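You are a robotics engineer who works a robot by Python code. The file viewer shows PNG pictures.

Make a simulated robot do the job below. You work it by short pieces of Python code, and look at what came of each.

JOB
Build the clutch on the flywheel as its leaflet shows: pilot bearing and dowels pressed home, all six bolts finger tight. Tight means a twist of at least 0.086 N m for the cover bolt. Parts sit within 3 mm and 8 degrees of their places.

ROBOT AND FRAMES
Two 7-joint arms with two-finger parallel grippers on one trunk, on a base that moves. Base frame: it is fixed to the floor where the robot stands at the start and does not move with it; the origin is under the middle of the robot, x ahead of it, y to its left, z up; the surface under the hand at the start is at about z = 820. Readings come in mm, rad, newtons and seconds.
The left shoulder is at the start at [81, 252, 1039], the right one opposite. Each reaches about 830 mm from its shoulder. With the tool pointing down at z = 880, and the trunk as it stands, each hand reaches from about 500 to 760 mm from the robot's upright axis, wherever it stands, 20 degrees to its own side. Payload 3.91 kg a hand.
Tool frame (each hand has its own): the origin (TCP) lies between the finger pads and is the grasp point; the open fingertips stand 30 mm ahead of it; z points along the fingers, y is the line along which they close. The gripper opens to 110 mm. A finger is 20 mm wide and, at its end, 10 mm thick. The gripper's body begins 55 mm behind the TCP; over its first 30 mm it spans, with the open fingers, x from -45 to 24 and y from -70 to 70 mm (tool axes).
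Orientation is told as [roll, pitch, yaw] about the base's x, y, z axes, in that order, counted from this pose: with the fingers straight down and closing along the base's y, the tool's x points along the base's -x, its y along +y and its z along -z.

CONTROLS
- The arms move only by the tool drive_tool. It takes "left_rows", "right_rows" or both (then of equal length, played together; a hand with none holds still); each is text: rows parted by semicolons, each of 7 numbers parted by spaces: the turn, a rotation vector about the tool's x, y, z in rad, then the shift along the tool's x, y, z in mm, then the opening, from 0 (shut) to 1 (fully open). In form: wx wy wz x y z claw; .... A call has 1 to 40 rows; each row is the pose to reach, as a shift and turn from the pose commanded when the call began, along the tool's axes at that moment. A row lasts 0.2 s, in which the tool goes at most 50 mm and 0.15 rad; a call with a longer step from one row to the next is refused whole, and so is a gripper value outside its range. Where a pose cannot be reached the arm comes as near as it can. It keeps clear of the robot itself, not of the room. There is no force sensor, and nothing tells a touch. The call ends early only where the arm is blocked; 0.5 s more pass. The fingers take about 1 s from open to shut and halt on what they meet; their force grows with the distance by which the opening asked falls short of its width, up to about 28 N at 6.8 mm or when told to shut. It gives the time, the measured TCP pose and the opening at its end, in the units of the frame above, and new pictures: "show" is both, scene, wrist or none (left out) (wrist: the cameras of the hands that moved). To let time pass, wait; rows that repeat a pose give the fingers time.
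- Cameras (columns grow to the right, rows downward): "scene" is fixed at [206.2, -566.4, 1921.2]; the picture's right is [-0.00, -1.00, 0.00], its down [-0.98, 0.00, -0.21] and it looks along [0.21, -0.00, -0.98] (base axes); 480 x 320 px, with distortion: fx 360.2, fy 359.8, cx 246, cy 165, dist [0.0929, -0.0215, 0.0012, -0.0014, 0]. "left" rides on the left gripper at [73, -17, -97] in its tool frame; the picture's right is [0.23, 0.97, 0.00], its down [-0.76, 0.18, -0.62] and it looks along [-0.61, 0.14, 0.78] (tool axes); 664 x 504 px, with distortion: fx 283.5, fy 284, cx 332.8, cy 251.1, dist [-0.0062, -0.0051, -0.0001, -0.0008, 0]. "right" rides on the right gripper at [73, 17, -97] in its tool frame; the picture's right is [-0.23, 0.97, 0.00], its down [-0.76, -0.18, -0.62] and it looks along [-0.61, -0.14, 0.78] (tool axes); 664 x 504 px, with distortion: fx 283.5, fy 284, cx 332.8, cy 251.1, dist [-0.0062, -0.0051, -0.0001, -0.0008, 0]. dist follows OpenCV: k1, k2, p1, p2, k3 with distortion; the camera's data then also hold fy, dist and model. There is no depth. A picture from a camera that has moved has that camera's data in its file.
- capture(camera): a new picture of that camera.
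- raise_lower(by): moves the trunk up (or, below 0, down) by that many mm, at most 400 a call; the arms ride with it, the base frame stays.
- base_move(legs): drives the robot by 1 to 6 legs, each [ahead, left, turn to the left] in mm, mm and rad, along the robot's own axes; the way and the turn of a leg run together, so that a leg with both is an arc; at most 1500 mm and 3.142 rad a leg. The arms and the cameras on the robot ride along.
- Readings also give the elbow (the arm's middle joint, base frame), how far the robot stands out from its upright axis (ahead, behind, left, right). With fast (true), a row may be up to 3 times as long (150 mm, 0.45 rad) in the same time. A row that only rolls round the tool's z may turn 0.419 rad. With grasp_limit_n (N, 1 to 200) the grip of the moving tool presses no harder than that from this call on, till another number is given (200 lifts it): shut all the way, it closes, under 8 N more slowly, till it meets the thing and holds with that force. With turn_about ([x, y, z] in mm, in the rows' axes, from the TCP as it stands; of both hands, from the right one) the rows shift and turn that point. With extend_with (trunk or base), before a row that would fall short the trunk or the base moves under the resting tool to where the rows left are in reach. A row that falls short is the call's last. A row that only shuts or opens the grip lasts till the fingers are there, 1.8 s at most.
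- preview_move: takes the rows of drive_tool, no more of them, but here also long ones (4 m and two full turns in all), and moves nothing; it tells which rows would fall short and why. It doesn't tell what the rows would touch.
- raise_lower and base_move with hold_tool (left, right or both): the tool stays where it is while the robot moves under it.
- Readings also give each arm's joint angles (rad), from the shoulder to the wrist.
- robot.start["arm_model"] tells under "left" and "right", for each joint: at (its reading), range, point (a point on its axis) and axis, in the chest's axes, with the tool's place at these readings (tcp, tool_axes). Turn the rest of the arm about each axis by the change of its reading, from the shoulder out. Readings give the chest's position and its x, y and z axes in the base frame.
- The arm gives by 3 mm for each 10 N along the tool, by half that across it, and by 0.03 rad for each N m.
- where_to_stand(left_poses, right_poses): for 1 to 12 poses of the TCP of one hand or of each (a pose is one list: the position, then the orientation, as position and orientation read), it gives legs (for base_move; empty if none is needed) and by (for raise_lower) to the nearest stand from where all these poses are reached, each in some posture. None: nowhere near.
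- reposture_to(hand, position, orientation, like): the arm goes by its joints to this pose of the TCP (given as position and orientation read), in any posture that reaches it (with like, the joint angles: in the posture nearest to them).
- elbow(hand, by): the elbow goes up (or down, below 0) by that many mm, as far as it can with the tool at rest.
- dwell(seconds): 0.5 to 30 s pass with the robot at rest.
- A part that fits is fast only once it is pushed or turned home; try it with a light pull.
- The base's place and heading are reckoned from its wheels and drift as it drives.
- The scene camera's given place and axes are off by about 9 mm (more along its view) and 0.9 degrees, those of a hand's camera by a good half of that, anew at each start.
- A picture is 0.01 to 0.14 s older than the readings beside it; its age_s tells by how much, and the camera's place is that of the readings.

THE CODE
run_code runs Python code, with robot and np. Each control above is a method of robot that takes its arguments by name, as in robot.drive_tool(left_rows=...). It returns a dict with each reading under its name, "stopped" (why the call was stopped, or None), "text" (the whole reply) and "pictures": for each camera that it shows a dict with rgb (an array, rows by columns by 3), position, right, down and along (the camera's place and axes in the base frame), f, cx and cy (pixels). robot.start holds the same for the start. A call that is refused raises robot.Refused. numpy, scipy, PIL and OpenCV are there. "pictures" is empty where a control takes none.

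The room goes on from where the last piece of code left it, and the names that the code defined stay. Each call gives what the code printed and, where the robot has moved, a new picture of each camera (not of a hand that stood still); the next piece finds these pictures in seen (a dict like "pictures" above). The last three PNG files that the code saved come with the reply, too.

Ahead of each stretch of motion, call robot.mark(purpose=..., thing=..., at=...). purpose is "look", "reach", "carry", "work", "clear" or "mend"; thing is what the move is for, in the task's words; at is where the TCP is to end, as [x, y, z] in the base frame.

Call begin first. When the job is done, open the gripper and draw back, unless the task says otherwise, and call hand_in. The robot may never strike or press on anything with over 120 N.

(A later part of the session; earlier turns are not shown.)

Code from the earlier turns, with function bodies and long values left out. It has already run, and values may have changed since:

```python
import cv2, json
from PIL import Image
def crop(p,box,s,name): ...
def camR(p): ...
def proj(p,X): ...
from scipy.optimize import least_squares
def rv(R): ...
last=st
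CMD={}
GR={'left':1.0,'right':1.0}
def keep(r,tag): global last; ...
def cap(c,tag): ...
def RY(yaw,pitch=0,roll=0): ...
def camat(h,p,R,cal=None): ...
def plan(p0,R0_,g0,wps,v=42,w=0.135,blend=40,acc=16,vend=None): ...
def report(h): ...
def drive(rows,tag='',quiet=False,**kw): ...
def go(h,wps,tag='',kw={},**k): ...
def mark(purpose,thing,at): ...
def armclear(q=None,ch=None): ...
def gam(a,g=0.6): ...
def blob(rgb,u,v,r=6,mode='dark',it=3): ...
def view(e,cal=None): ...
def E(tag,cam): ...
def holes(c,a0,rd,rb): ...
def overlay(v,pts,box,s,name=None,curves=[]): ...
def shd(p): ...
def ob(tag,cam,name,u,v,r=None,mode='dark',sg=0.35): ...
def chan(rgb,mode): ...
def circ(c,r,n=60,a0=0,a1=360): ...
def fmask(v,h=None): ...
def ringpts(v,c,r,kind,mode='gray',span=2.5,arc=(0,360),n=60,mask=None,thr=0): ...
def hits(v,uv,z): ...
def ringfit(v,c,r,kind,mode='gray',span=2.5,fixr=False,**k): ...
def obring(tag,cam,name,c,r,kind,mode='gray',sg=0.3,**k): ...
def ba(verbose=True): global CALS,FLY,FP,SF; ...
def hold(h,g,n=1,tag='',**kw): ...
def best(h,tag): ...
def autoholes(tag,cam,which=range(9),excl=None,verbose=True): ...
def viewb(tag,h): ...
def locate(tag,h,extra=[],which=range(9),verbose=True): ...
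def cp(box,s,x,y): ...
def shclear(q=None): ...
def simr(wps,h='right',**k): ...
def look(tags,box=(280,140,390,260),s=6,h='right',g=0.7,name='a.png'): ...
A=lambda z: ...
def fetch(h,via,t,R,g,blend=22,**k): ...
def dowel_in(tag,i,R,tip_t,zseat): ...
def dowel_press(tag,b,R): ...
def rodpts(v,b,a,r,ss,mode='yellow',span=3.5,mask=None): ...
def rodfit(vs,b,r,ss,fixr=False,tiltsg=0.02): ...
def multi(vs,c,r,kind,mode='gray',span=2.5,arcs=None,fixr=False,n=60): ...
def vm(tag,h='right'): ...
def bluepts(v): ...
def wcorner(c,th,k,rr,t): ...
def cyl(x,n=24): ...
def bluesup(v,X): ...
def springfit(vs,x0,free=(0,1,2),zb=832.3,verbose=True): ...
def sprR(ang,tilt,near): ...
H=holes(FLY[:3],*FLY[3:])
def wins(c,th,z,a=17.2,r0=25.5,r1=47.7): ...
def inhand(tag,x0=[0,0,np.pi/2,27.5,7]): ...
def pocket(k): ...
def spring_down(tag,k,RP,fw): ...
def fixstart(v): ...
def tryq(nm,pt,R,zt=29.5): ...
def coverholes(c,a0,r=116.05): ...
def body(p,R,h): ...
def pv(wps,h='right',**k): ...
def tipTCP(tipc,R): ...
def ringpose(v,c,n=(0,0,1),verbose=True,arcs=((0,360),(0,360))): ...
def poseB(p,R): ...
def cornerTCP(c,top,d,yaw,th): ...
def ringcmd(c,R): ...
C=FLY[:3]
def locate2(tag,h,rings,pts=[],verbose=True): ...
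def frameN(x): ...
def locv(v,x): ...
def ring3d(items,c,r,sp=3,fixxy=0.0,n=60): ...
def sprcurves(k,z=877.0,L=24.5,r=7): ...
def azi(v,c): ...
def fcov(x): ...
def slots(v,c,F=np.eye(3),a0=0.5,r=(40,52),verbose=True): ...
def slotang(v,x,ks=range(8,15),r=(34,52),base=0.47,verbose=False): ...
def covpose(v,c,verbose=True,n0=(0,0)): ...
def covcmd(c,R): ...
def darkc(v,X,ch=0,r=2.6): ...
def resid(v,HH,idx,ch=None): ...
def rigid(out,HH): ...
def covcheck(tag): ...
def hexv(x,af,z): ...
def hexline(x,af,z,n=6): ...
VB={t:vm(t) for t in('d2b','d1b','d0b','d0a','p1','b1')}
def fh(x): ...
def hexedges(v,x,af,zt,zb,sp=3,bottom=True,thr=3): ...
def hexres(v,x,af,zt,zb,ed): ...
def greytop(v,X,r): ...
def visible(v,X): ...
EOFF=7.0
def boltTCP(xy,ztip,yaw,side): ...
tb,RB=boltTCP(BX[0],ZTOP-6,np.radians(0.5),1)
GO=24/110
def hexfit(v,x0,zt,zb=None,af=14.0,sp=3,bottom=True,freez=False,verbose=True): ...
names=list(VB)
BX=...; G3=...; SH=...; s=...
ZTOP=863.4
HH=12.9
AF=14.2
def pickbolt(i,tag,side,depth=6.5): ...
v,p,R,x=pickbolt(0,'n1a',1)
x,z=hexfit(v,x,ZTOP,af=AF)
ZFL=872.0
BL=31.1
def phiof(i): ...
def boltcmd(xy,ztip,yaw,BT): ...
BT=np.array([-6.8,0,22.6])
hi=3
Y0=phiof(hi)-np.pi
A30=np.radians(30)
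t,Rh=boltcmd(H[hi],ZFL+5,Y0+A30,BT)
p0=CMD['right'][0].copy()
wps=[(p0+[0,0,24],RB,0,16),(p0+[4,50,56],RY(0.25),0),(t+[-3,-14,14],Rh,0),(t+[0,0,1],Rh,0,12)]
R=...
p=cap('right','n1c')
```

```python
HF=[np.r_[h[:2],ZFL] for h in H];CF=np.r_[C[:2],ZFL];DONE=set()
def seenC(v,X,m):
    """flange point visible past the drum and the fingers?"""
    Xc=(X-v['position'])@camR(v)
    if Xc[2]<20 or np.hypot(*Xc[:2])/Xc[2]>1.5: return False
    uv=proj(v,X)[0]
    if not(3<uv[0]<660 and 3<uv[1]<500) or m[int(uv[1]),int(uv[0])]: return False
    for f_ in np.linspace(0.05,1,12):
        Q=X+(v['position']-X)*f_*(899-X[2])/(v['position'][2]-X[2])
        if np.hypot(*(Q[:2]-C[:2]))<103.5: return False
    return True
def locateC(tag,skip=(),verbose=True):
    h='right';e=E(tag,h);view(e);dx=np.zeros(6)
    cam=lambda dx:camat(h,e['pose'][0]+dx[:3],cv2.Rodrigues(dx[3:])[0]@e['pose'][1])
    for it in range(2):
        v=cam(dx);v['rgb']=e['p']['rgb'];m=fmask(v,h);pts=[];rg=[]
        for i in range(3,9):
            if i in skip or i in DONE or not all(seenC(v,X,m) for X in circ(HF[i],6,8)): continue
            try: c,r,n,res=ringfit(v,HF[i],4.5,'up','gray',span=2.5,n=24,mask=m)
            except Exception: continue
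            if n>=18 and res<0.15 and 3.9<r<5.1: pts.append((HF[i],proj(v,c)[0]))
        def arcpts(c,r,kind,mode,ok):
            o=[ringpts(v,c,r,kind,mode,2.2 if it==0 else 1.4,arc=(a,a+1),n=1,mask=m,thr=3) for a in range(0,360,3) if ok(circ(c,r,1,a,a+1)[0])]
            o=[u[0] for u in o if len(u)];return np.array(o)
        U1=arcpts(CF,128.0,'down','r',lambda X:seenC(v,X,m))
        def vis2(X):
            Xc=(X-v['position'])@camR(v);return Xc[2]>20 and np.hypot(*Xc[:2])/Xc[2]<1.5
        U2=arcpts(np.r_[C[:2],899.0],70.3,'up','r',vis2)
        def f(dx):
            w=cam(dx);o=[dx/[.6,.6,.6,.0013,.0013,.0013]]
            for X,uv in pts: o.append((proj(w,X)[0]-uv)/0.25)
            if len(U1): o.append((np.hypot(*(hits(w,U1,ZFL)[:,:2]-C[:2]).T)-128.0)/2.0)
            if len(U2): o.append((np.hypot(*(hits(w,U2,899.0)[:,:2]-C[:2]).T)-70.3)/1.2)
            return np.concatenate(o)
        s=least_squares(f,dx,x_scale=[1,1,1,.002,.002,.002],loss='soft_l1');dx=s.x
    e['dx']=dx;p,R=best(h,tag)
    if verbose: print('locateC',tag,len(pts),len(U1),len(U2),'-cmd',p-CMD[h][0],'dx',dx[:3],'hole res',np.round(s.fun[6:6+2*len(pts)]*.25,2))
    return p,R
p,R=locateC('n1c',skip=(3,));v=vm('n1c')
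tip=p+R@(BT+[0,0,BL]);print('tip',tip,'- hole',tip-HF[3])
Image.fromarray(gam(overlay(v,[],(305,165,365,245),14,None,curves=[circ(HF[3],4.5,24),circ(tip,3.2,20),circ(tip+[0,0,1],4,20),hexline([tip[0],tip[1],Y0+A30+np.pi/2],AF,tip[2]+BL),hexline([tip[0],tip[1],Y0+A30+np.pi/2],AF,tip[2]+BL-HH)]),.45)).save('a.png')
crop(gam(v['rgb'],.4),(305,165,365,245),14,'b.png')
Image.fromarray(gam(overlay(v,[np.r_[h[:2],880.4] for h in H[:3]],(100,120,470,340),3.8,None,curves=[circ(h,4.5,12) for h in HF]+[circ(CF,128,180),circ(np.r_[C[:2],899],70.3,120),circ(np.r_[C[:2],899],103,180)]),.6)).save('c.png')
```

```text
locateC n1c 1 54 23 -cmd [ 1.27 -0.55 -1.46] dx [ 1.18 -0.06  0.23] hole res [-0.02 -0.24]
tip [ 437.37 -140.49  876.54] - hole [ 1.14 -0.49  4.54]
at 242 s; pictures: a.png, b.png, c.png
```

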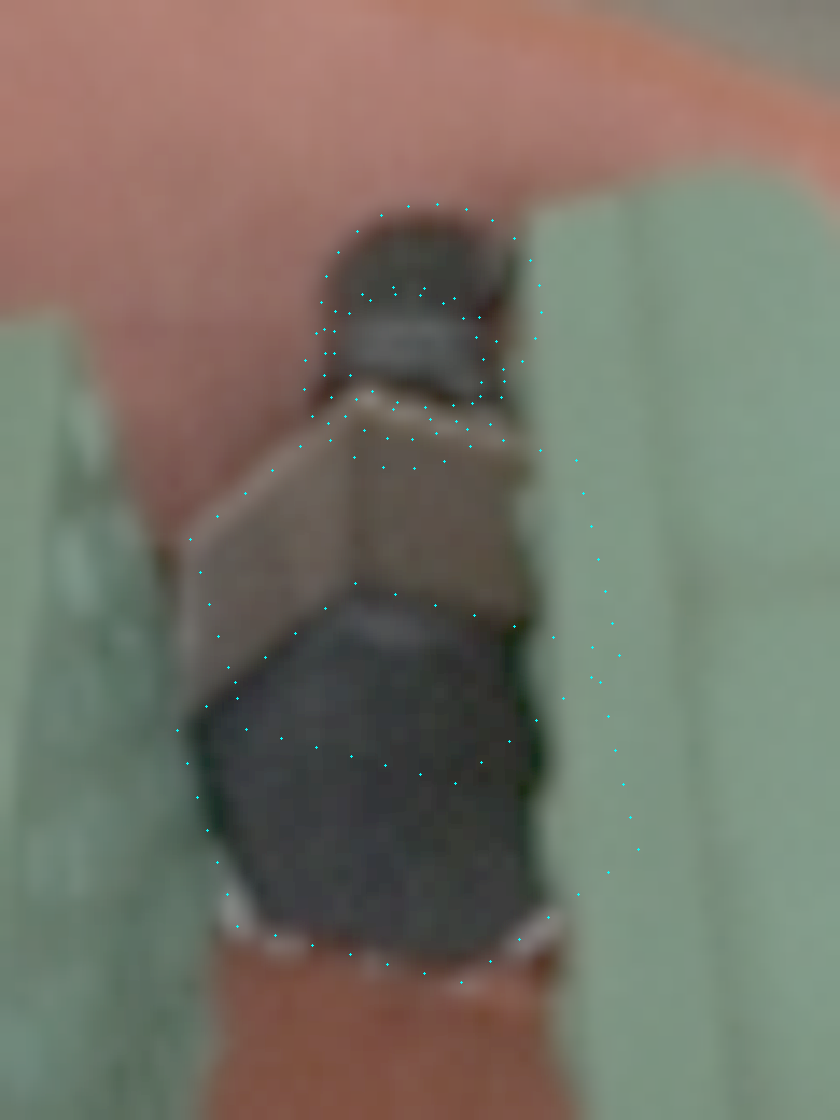

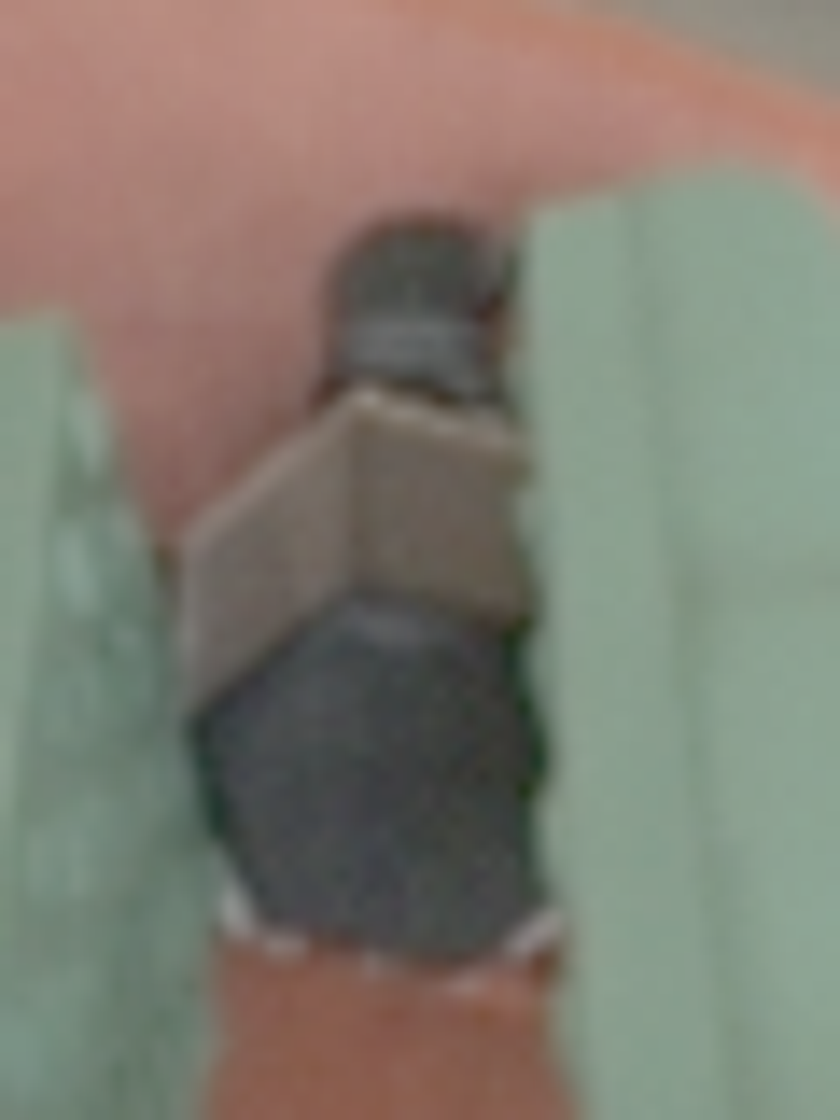

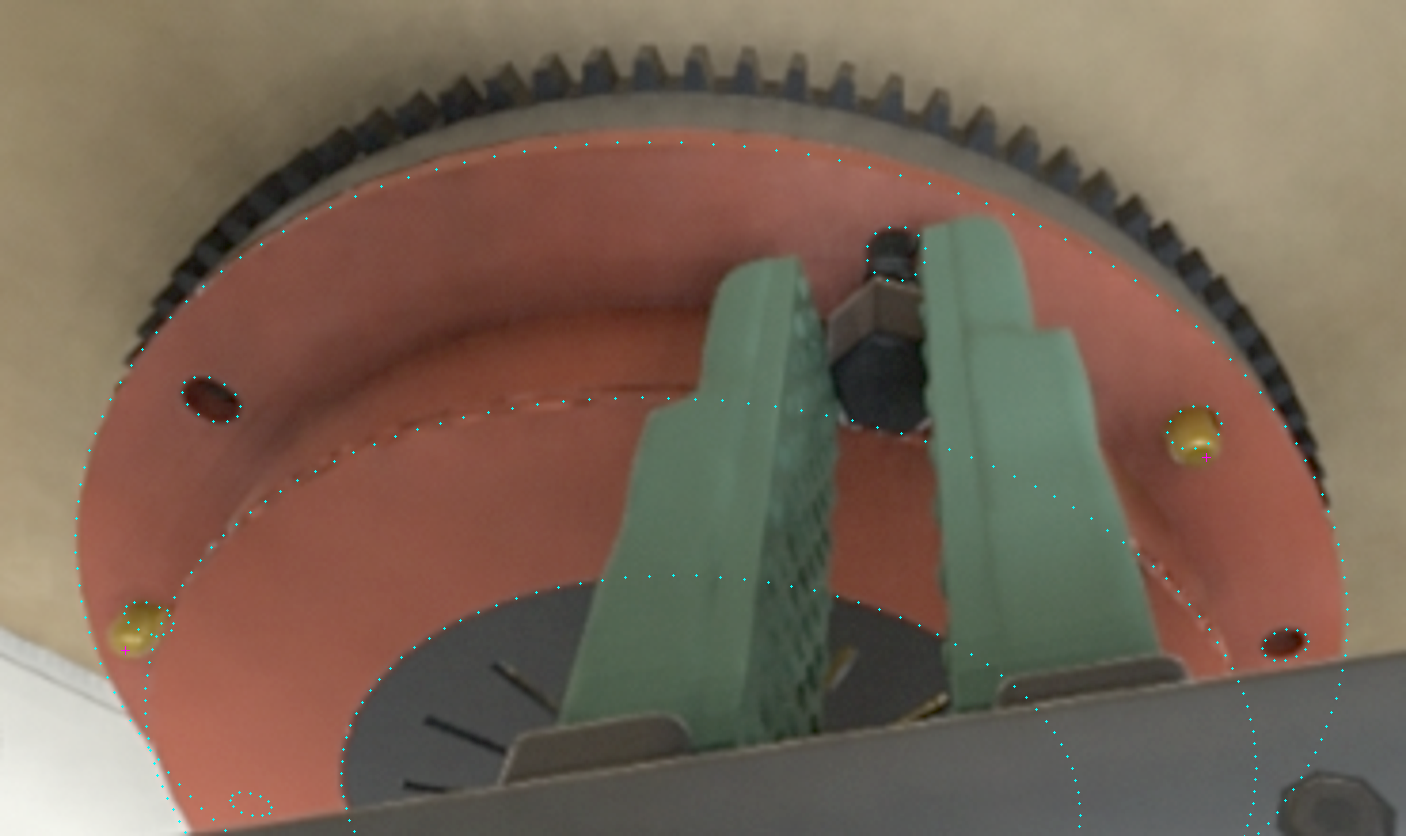

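```python
def holeoff(tag,hi,BT,arc=(-80,75),show=True):
    e=E(tag,'right');e.pop('dx',None);v=viewb(tag,'right');p,R=best('right',tag);az=np.degrees(np.arctan2(R[1,0],R[0,0]))
    c,r,n,res=ringfit(v,HF[hi],4.5,'up','r',span=2.5,fixr=True,n=20,arc=(az+arc[0],az+arc[1]))
    c2,r,n2,res2=ringfit(v,HF[hi],4.5,'up','gray',span=2.5,fixr=True,n=20,arc=(az+arc[0],az+arc[1]))
    tip=p+R@(BT+[0,0,BL]);print('hole by colour',c-HF[hi],n,'%.2f'%res,'by grey',c2-HF[hi],n2,'%.2f'%res2,'| tip-hole',tip-c2,'p-cmd',p-CMD['right'][0])
    if show: Image.fromarray(gam(overlay(v,[],(305,165,365,245),12,None,curves=[circ(c2,4.5,24),circ(tip,3,20)]),.45)).save('a.png')
    return tip-c2
d=holeoff('n1c',3,BT,arc=(-50,80))
v=viewb('n1c','right');m=fmask(v,'right')
for i in(4,8): print(i,ringfit(v,HF[i],4.5,'up','gray',span=2.5,n=24)[0]-HF[i])
print(np.degrees(np.arctan2(*RY(Y0+A30)[[1,0],0])),proj(v,circ(HF[3],4.5,4,240,600)))
```

```text
hole by colour [-0.97  0.09  0.  ] 20 0.04 by grey [-0.93 -0.    0.  ] 20 0.04 | tip-hole [ 0.88 -0.43  4.31] p-cmd [ 0.09 -0.49 -1.69]
4 [-1.2   0.23  0.  ]
8 [-1.22 -1.04  0.  ]
-119.42553272839653 [[332.06 180.69]
 [326.08 189.39]
 [335.33 194.79]
 [341.42 186.32]]
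at 242 s; pictures: a.png
```

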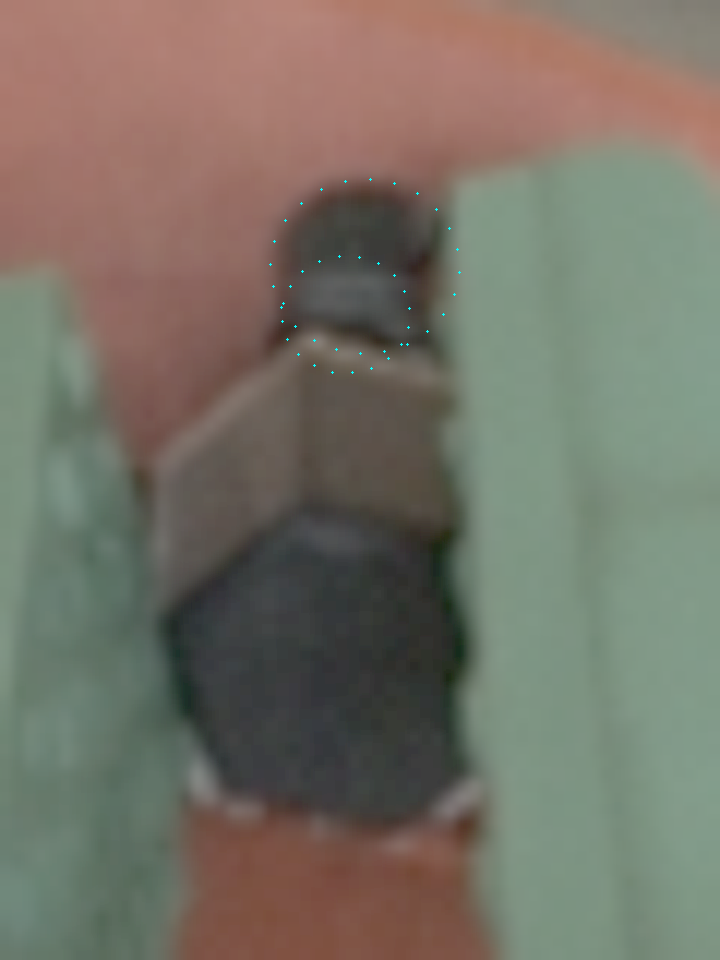

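```python
b=CMD['right'][0]+[-0.65,0.35,0]
r=drive({'right':[(b+[0,0,z],Rh,0) for z in(-1.2,-3,-5.5,-8.5,-11,-13)]})
def boltcheck(tag,BT):
    cap('right',tag);p,R=best('right',tag);tip=p+R@(BT+[0,0,BL]);print('tip',tip,'p-cmd',p-CMD['right'][0]);return tip
tip=boltcheck('n1d',BT);look(['n1c','n1d'],(300,160,370,250),9,g=.5)
```

```text
right t 243.1 pos [ 433.8  -146.65  919.7 ] rpy [0.0, 0.0, 1.059] gap 13.6 dev [ 1.56 -1.07  1.  ] [0.0, 0.0, 0.002] q [2.302, 0.681, -1.508, 2.082, -1.396, 1.649, -2.787]
tip [ 436.85 -140.56  866.17] p-cmd [ 1.25 -0.9   1.17]
at 243 s; pictures: scene, right, a.png
```

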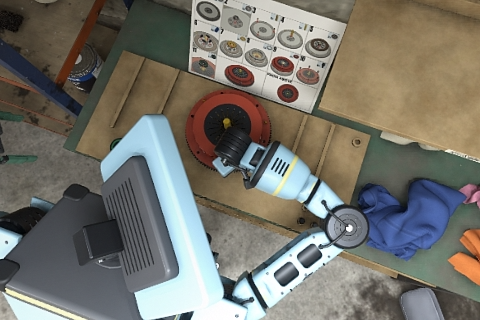

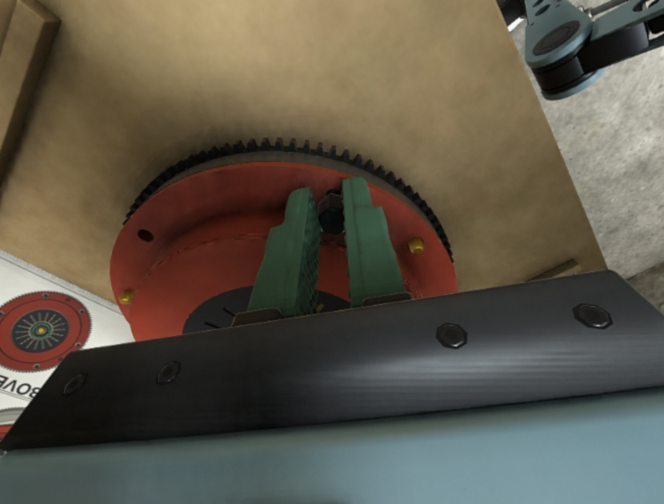

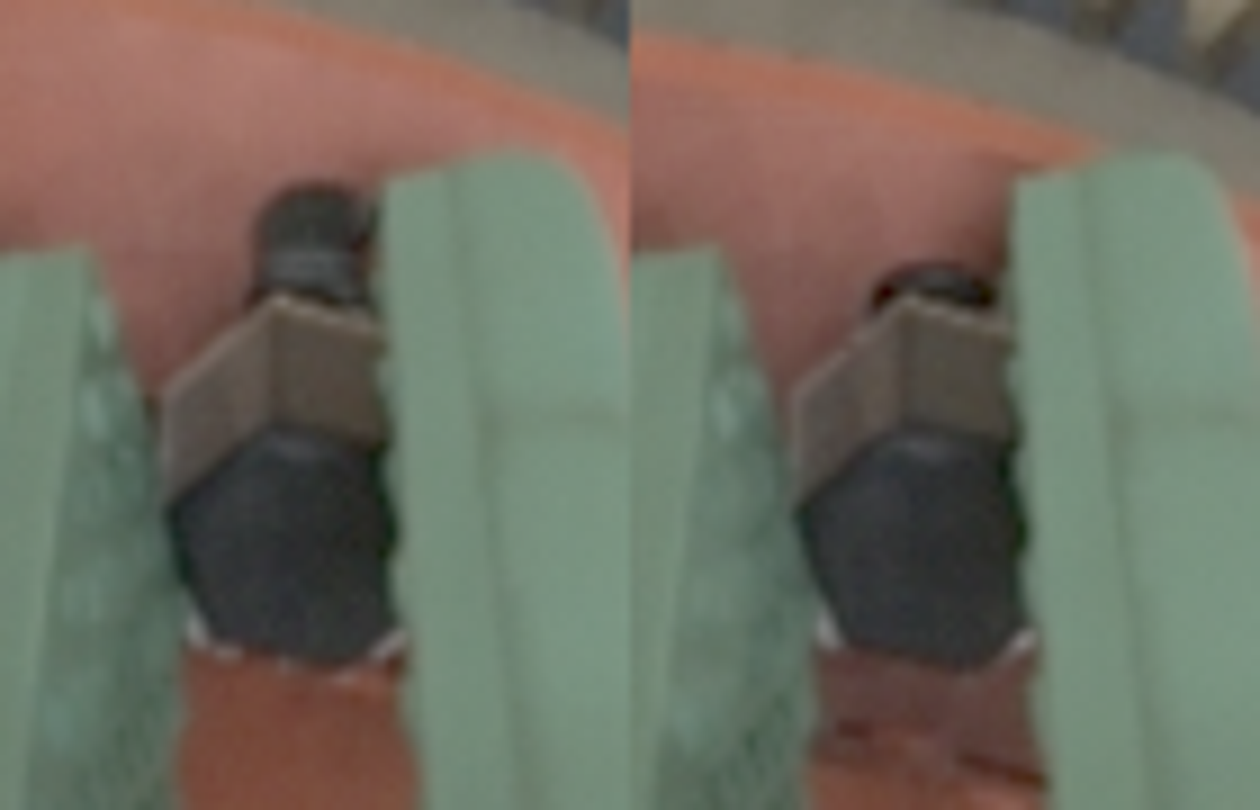

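```python
def locateC(tag,skip=(),verbose=True,extra=[]):
    """hand pose from the cover's free bolt holes, dowel collars and the diaphragm's border"""
    h='right';e=E(tag,h);view(e);dx=np.zeros(6)
    cam=lambda dx:camat(h,e['pose'][0]+dx[:3],cv2.Rodrigues(dx[3:])[0]@e['pose'][1])
    for it in range(2):
        v=cam(dx);v['rgb']=e['p']['rgb'];m=fmask(v,h);pts=list(extra);ids=[]
        for i in range(3,9):
            if i in skip or i in DONE or not seenC(v,HF[i],np.zeros_like(m)): continue
            try: c,r,n,res=ringfit(v,HF[i],4.5,'up','gray',span=2.5,n=24)
            except Exception: continue
            if n>=20 and res<0.15 and 3.9<r<5.1 and np.hypot(*(c-HF[i])[:2])<3: pts.append((HF[i],proj(v,c)[0]));ids.append(i)
        def arcpts(c,r,kind,mode,ok):
            o=[ringpts(v,c,r,kind,mode,2.2 if it==0 else 1.4,arc=(a,a+1),n=1,mask=m,thr=3) for a in range(0,360,3) if ok(circ(c,r,1,a,a+1)[0])]
            o=[u[0] for u in o if len(u)];return np.array(o)
        U1=arcpts(CF,128.0,'down','r',lambda X:seenC(v,X,m) and (X-CF)[:2]@(v['position']-X)[:2]<0)
        def vis2(X):
            Xc=(X-v['position'])@camR(v);return Xc[2]>20 and np.hypot(*Xc[:2])/Xc[2]<1.5
        U2=arcpts(np.r_[C[:2],899.0],70.3,'up','r',vis2)
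        def f(dx):
            w=cam(dx);o=[dx/[.6,.6,.6,.0013,.0013,.0013]]
            for X,uv in pts: o.append((proj(w,X)[0]-uv)/0.25)
            if len(U1): o.append((np.hypot(*(hits(w,U1,ZFL)[:,:2]-C[:2]).T)-128.0)/2.5)
            if len(U2): o.append((np.hypot(*(hits(w,U2,899.0)[:,:2]-C[:2]).T)-70.3)/1.5)
            return np.concatenate(o)
        s=least_squares(f,dx,x_scale=[1,1,1,.002,.002,.002],loss='soft_l1');dx=s.x
    e['dx']=dx;p,R=best(h,tag)
    if verbose: print('locateC',tag,ids,len(U1),len(U2),'-cmd',p-CMD[h][0],'dx',dx[:3],'hole res',np.round(s.fun[6:6+2*len(pts)]*.25,2))
    return p,R
for tg in('n1c','n1d'):
    p,R=locateC(tg,skip=(3,));print('tip-hole',p+R@(BT+[0,0,BL])-HF[3])
v=viewb('n1d','right')
d0=[circ(np.r_[H[i][:2],z],r,20) for i in(0,1) for z,r in((872,4.5),(879.2,4))]
a=overlay(v,[],(395,225,440,270),14,None,curves=d0);b_=overlay(v,[],(103,275,148,320),14,None,curves=d0)
Image.fromarray(gam(np.hstack([a,b_]),.55)).save('a.png')
```

```text
locateC n1c [4, 8] 23 23 -cmd [ 1.42 -0.93 12.03] dx [ 0.68 -0.09  0.71] hole res [ 0.01 -0.1  -0.04  0.22]
tip-hole [ 0.64 -0.49  5.03]
locateC n1d [4] 20 16 -cmd [ 0.6  -0.24  0.84] dx [-0.65  0.67 -0.33] hole res [ 0.07 -0.07]
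tip-hole [-0.05  0.12 -6.16]
at 243 s; pictures: a.png
```

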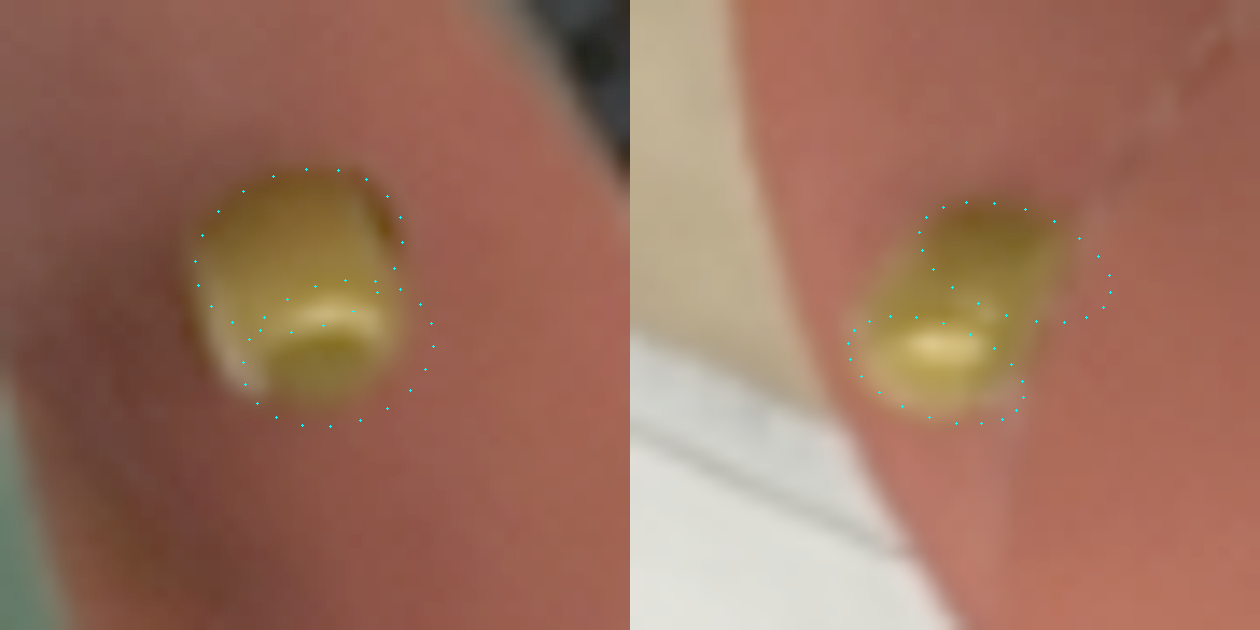

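```python
def arcrows(axis,BTx,y0,y1,z0,z1,g,n,ax1=None):
    out=[];ax1=axis if ax1 is None else ax1
    for k in range(1,n+1):
        f_=k/n;f_=f_-0.35*np.sin(2*np.pi*f_)/(2*np.pi);R=RY(y0+(y1-y0)*f_);a=np.array(axis[:2])*(1-f_)+np.array(ax1[:2])*f_
        out.append((np.r_[a,z0+(z1-z0)*f_]-BTx*R[:,0],R,g))
    return out
p0=CMD['right'][0].copy();AX=(p0+BT[0]*Rh[:,0])[:2];print(AX,H[3])
AX1=AX+[0.7,-0.35]
mark('work','cover bolt',p0)
rows=arcrows(AX,BT[0],Y0+A30,Y0-A30,p0[2],p0[2],0,10,AX1);AX=AX1
r=drive({'right':rows})
cap('right','n1e');p,R=locateC('n1e',skip=(3,));print('tip-hole',p+R@(BT+[0,0,BL])-HF[3]);look(['n1d','n1e'],(300,160,370,250),9,g=.5)
```

```text
[ 435.58 -139.65] [ 436.23 -140.    866.06]
right t 245.6 pos [ 429.24 -139.28  919.2 ] rpy [-0.002, 0.002, 0.015] gap 13.6 dev [-0.25  0.79  0.5 ] [-0.002, 0.002, 0.005] q [2.36, 0.667, -1.569, 2.089, -1.372, 1.604, -1.73]
locateC n1e [8] 19 22 -cmd [ 0.37 -0.14  0.33] dx [ 0.52 -1.08  0.13] hole res [-0.05 -0.01]
tip-hole [ 0.41 -0.23 -6.67]
at 246 s; pictures: scene, right, a.png
```

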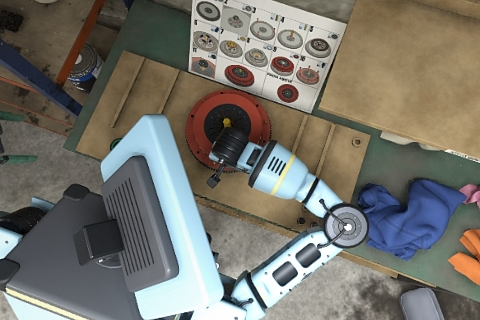

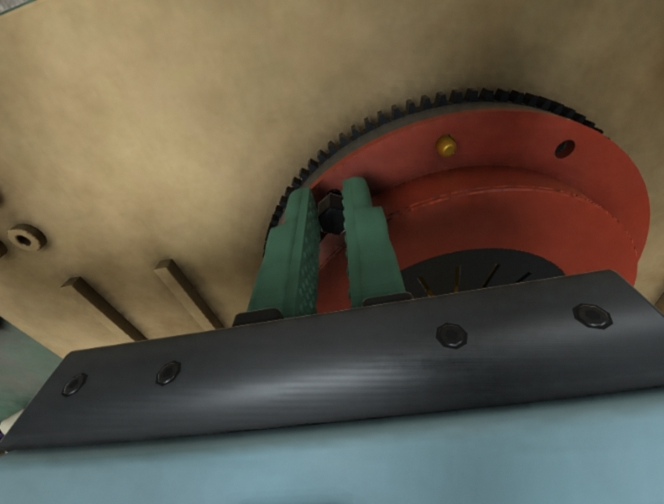

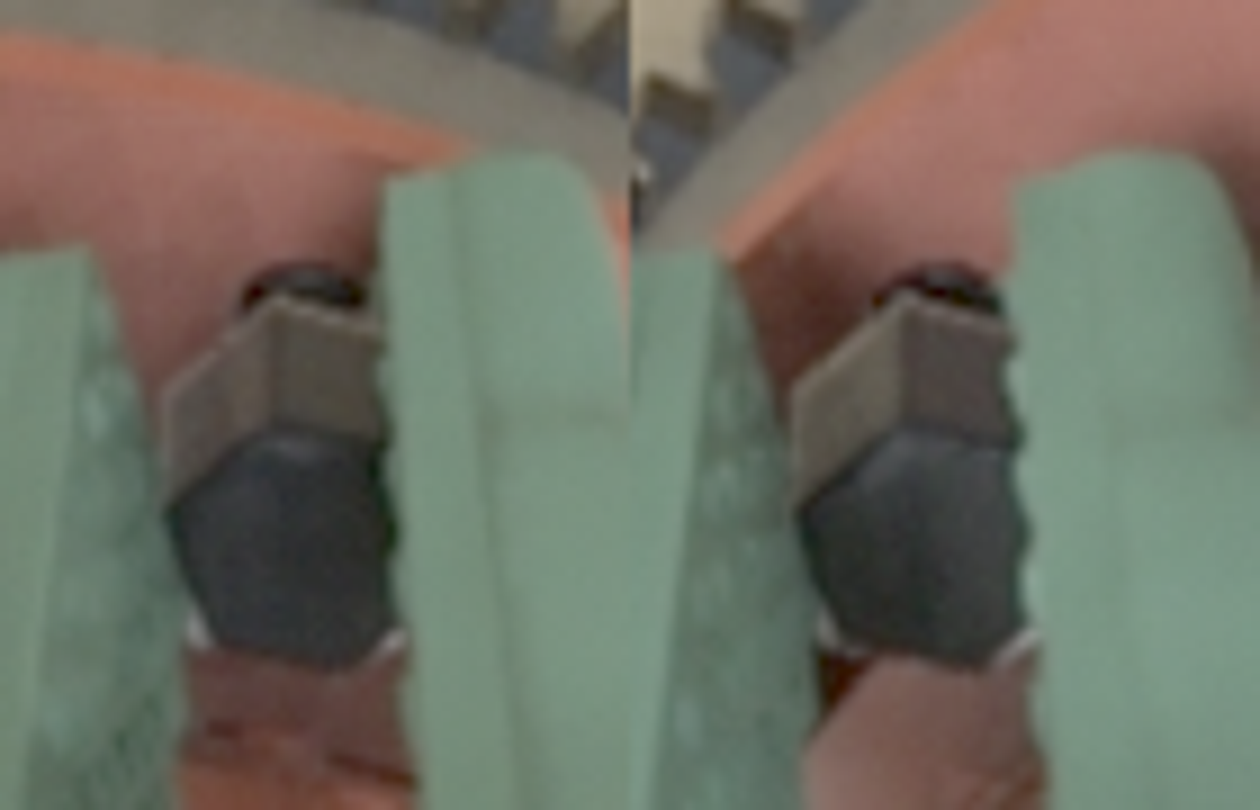

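```python
p0=CMD['right'][0].copy();Rl=CMD['right'][1]
r=drive({'right':[(p0+[0,0,2.2],Rl,0),(p0+[0,0,4.5],Rl,0)]})
cap('right','n1f');p,R=locateC('n1f',skip=(3,));print('tip-hole',p+R@(BT+[0,0,BL])-HF[3]);look(['n1e','n1f'],(300,160,370,250),9,g=.5)
```

```text
right t 246.3 pos [ 428.58 -141.23  922.3 ] rpy [-0.002, 0.002, 0.016] gap 13.6 dev [-0.91 -1.16 -0.9 ] [-0.002, 0.002, 0.006] q [2.365, 0.667, -1.562, 2.087, -1.363, 1.611, -1.733]
locateC n1f [8] 19 24 -cmd [-0.26 -0.59  0.23] dx [0.25 0.23 0.75] hole res [ 0.01 -0.  ]
tip-hole [-0.24 -0.62 -2.27]
at 246 s; pictures: scene, right, a.png
```

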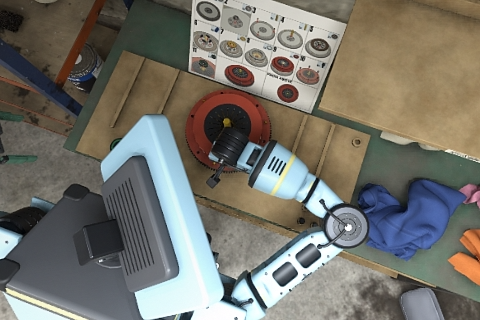

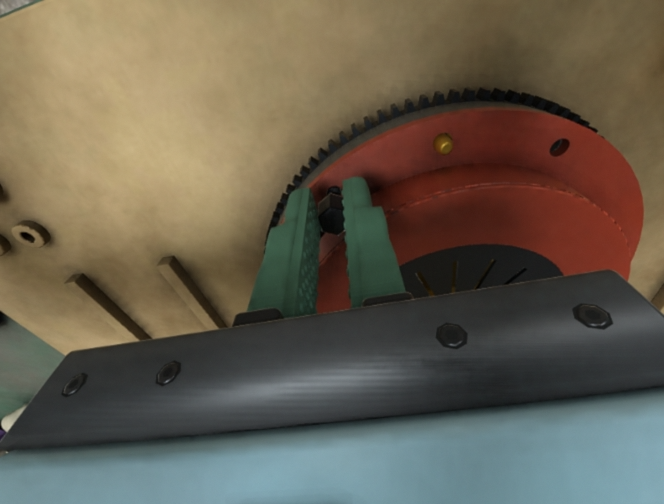

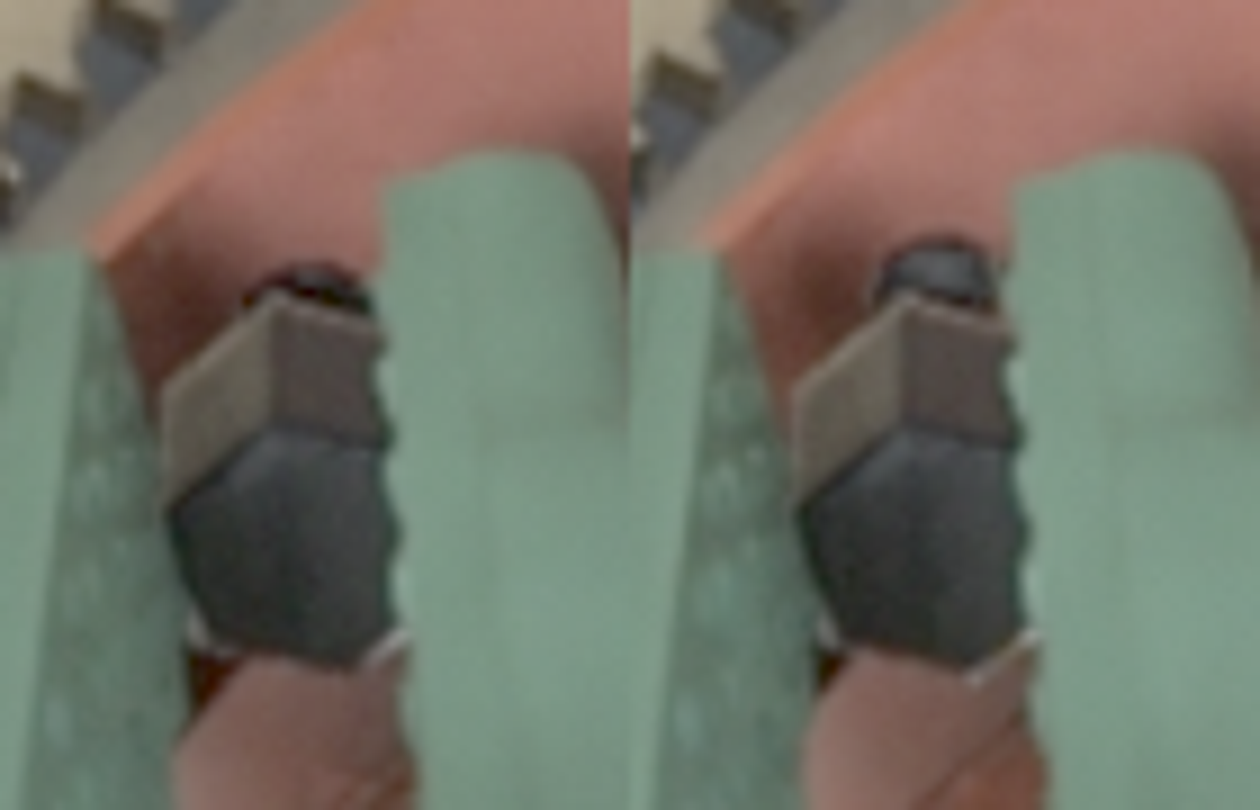

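```python
p0=CMD['right'][0].copy()
AX1=AX+[0,0.2]
rows=arcrows(AX,BT[0],Y0-A30,Y0+A30,p0[2],p0[2]-3,0,10,AX1);AX=AX1
pe,Re,_=rows[-1]
rows+=[(pe+[0,0,z],Re,0) for z in(-2.2,-4.4,-6.5)]
r=drive({'right':rows})
cap('right','n1g');p,R=locateC('n1g',skip=(3,));print('tip-hole',p+R@(BT+[0,0,BL])-HF[3]);look(['n1d','n1g'],(300,160,370,250),9,g=.5)
```

```text
right t 249.3 pos [ 432.54 -145.84  914.7 ] rpy [0.003, -0.002, 1.06] gap 13.6 dev [-0.41 -0.11  1.  ] [0.003, 0.002, 0.003] q [2.297, 0.684, -1.515, 2.087, -1.405, 1.639, -2.791]
locateC n1g [4] 19 10 -cmd [-0.52 -0.98  0.76] dx [-0.04 -1.12 -0.09] hole res [-0.01 -0.04]
tip-hole [ -0.56  -0.62 -11.23]
at 249 s; pictures: scene, right, a.png
```

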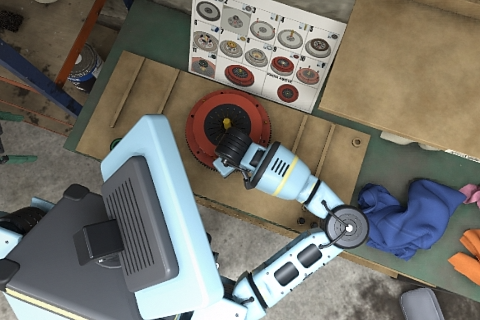

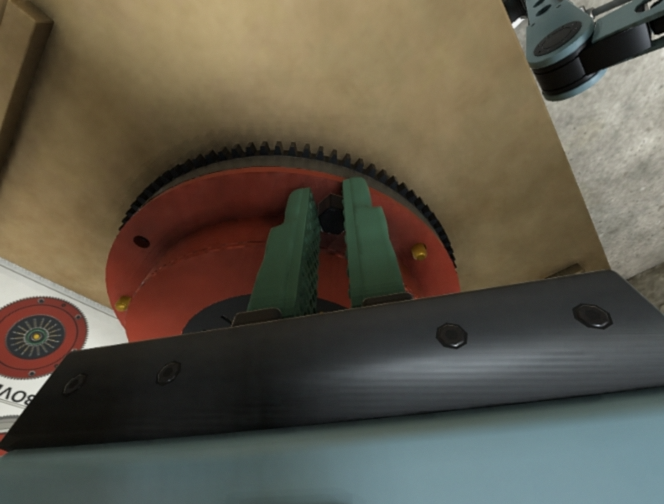

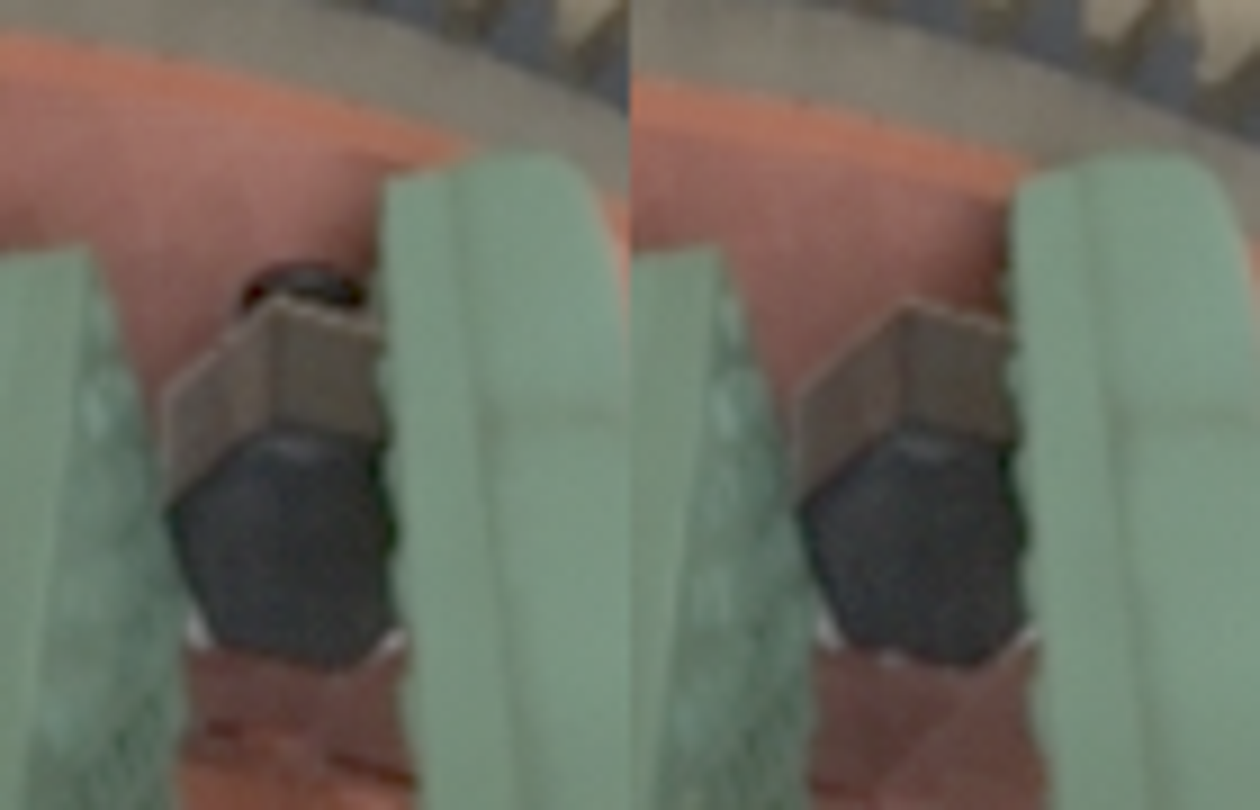

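```python
p0=CMD['right'][0].copy();Rl=CMD['right'][1]
r=drive({'right':[(p0+[0.15*k,0.1*k,z],Rl,0) for k,z in((1,-2),(2,-4.3),(2,-6.5))]});AX=AX+[0.3,0.2]
cap('right','n1h');p,R=locateC('n1h',skip=(3,));print('tip-hole',p+R@(BT+[0,0,BL])-HF[3],'head gap %.1f'%((p+R@BT)[2]-HH-ZFL));look(['n1g','n1h'],(300,160,370,250),9,g=.5)
```

```text
right t 250.0 pos [ 432.76 -146.72  912.4 ] rpy [0.001, 0.0, 1.06] gap 13.6 dev [-0.48 -1.19  5.2 ] [0.0, 0.001, 0.003] q [2.292, 0.684, -1.517, 2.086, -1.412, 1.639, -2.791]
locateC n1h [4] 18 9 -cmd [-0.51 -1.49  5.15] dx [ 0.01 -0.35  0.15] hole res [-0.01 -0.04]
tip-hole [ -0.19  -1.08 -13.35] head gap 4.8
at 250 s; pictures: scene, a.png
```

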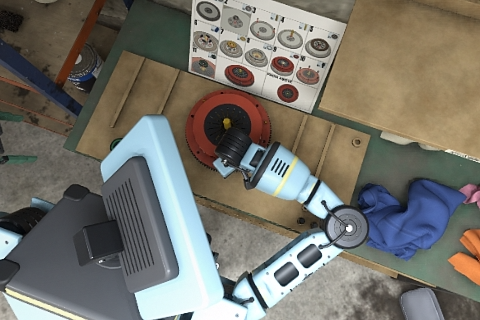

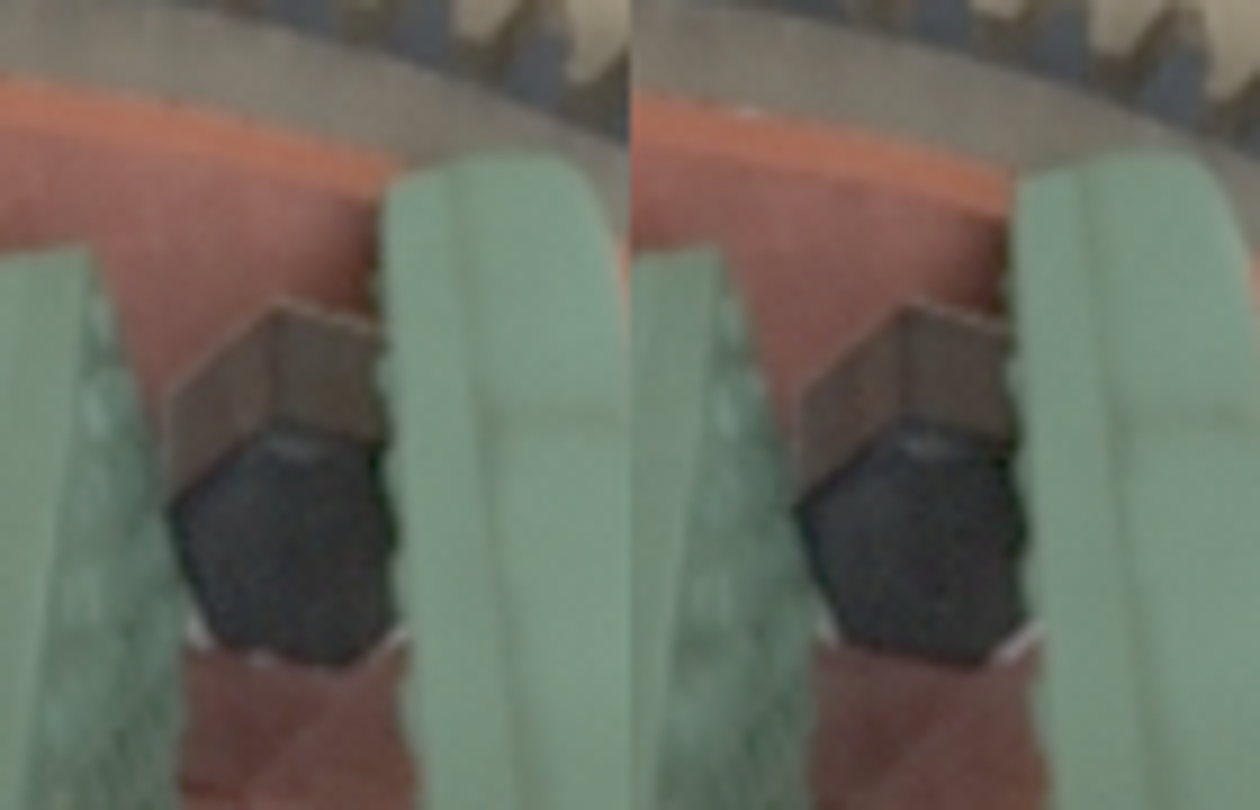

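```python
p0=CMD['right'][0].copy()
AX1=np.array([436.6,-139.6])
rows=arcrows(AX,BT[0],Y0+A30,Y0-A30,p0[2]+1,p0[2]+2.2,0,10,AX1);AX=AX1
r=drive({'right':rows})
cap('right','n1i');p,R=locateC('n1i',skip=(3,));print('tip-hole',p+R@(BT+[0,0,BL])-HF[3],'head gap %.1f'%((p+R@BT)[2]-HH-ZFL));look(['n1h','n1i'],(300,160,370,250),9,g=.5)
```

```text
right t 252.3 pos [ 428.98 -140.02  912.1 ] rpy [-0.0, -0.004, 0.014] gap 13.6 dev [-0.82 -0.35  2.7 ] [0.0, -0.004, 0.004] q [2.328, 0.67, -1.566, 2.096, -1.401, 1.599, -1.731]
locateC n1i [8] 18 18 -cmd [-0.64 -0.82  2.66] dx [-0.22 -0.03  0.16] hole res [-0.03 -0.06]
tip-hole [ -0.09  -0.38 -13.61] head gap 4.6
at 252 s; pictures: scene, right, a.png
```

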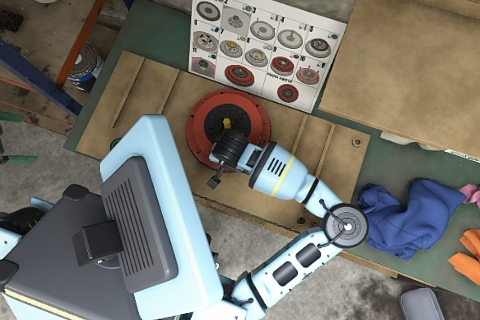

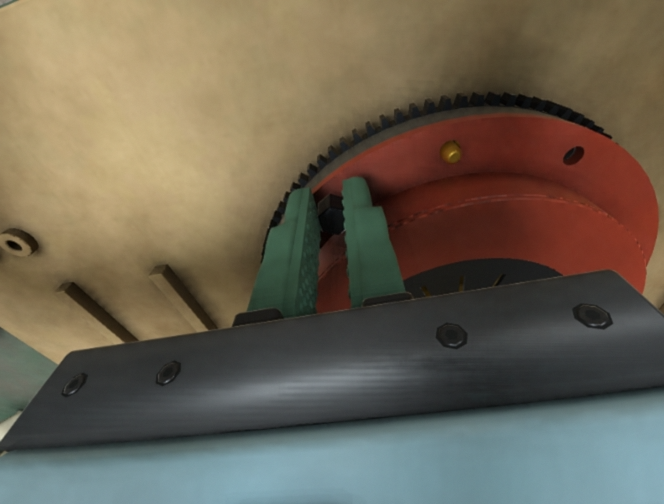

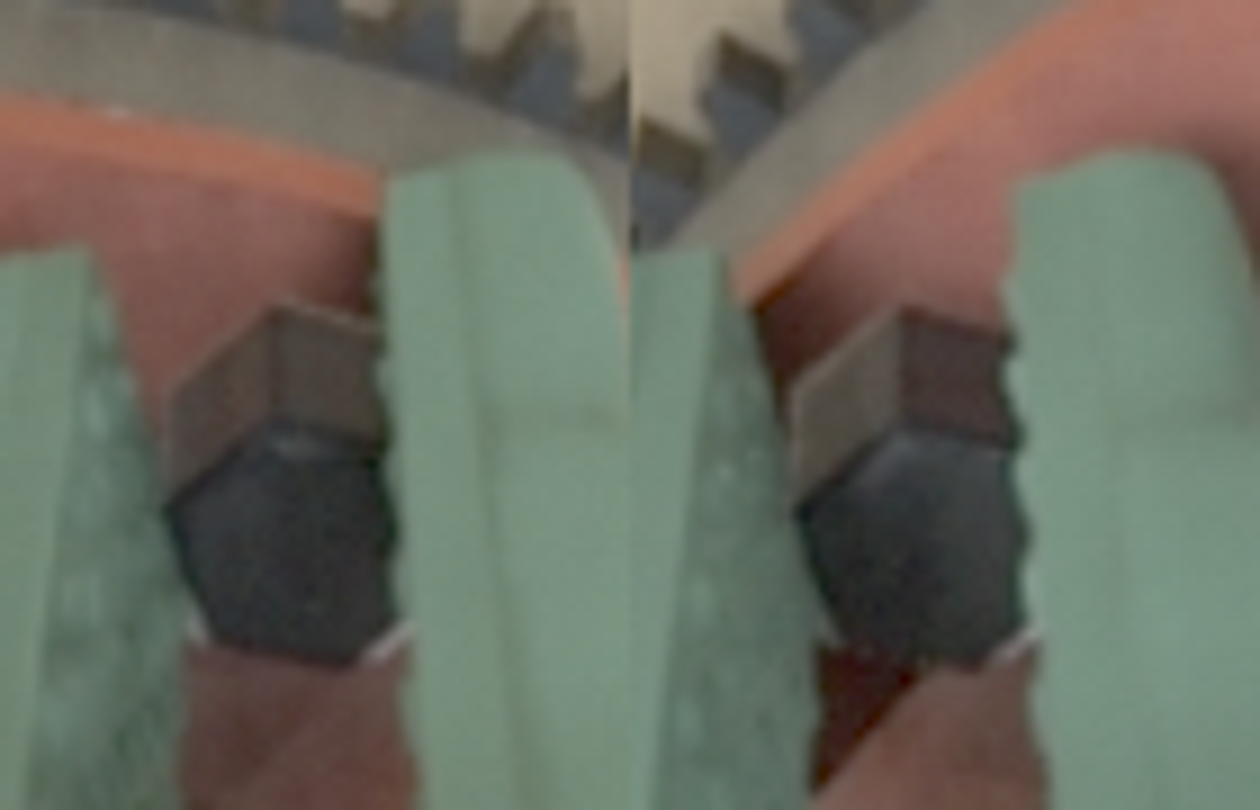

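```python
GS=20.5/110
def strokes(n,BTx,sweep=np.radians(60),quiet=False,**kw):
    """from the clockwise end: n times open, swing back, shut, turn clockwise about the bolt"""
    fr=(0.2,0.5,0.8,1.0,1.0);rows=[]
    for k in range(n):
        rows.append((0,GS));rows+=[(-sweep*f_,GS) for f_ in fr];rows.append((-sweep,0));rows+=[(-sweep*(1-f_),0) for f_ in fr]
    txt='; '.join('0 0 %.5f 0 0 0 %.4f'%r_ for r_ in rows)
    r=keep(robot.drive_tool(right_rows=txt,turn_about=[float(BTx),0,0],**kw),'');GR['right']=0.0
    if not quiet: report('right')
    if r['stopped']: print('STOPPED',r['stopped'],r['text'][:300])
    return r
def headz(tag,hi,yaw,z0,show=None,sp=3):
    """head's height and hex angle, its axis being known"""
    v=vm(tag);ax=H[hi][:2];im=v['rgb'].astype(float)
    x=np.array([ax[0],ax[1],yaw+np.pi/2]);return v,x
t0=last['time']
try:
    r=strokes(3,BT[0]);print('took',last['time']-t0)
    cap('right','n1j');p,R=locateC('n1j',skip=(3,));look(['n1i','n1j'],(300,160,370,250),9,g=.5)
except robot.Refused as e: print('refused',e)
```

```text
refused row 3 steps farther than a row can; nothing moved
at 252 s; pictures: scene
```

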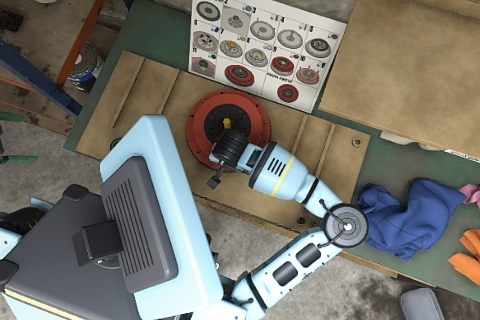

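```python
FR=(0.25,0.515,0.78,1.0,1.0)
def strokes(n,BTx,sweep=np.radians(60),quiet=False,**kw):
    """from the clockwise end: n times open, swing back, shut, turn clockwise about the bolt"""
    rows=[]
    for k in range(n):
        rows.append((0,GS));rows+=[(-sweep*f_,GS) for f_ in FR];rows.append((-sweep,0));rows+=[(-sweep*(1-f_),0) for f_ in FR]
    txt='; '.join('0 0 %.5f 0 0 0 %.4f'%r_ for r_ in rows)
    r=keep(robot.drive_tool(right_rows=txt,turn_about=[float(BTx),0,0],**kw),'');GR['right']=0.0
    if not quiet: report('right')
    if r['stopped']: print('STOPPED',r['stopped'],r['text'][:300])
    return r
t0=last['time']
try: r=strokes(3,BT[0])
except robot.Refused as e:
    print('refused',e);FR=(0.2,0.4,0.6,0.8,1.0,1.0);r=strokes(2,BT[0])
print('took',last['time']-t0,FR)
cap('right','n1j');p,R=locateC('n1j',skip=(3,));look(['n1i','n1j'],(300,160,370,250),9,g=.5)
```

```text
right t 262.3 pos [ 429.67 -139.86  909.  ] rpy [0.001, -0.001, 0.007] gap 13.6 dev [-0.13 -0.2  -0.4 ] [0.001, -0.001, -0.003] q [2.32, 0.67, -1.571, 2.096, -1.408, 1.595, -1.719]
took 10.0 (0.25, 0.515, 0.78, 1.0, 1.0)
locateC n1j [8] 9 16 -cmd [-0.39 -1.01 -0.67] dx [ 0.26 -0.62 -0.09] hole res [-0.04 -0.01]
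at 262 s; pictures: scene, right, a.png
```

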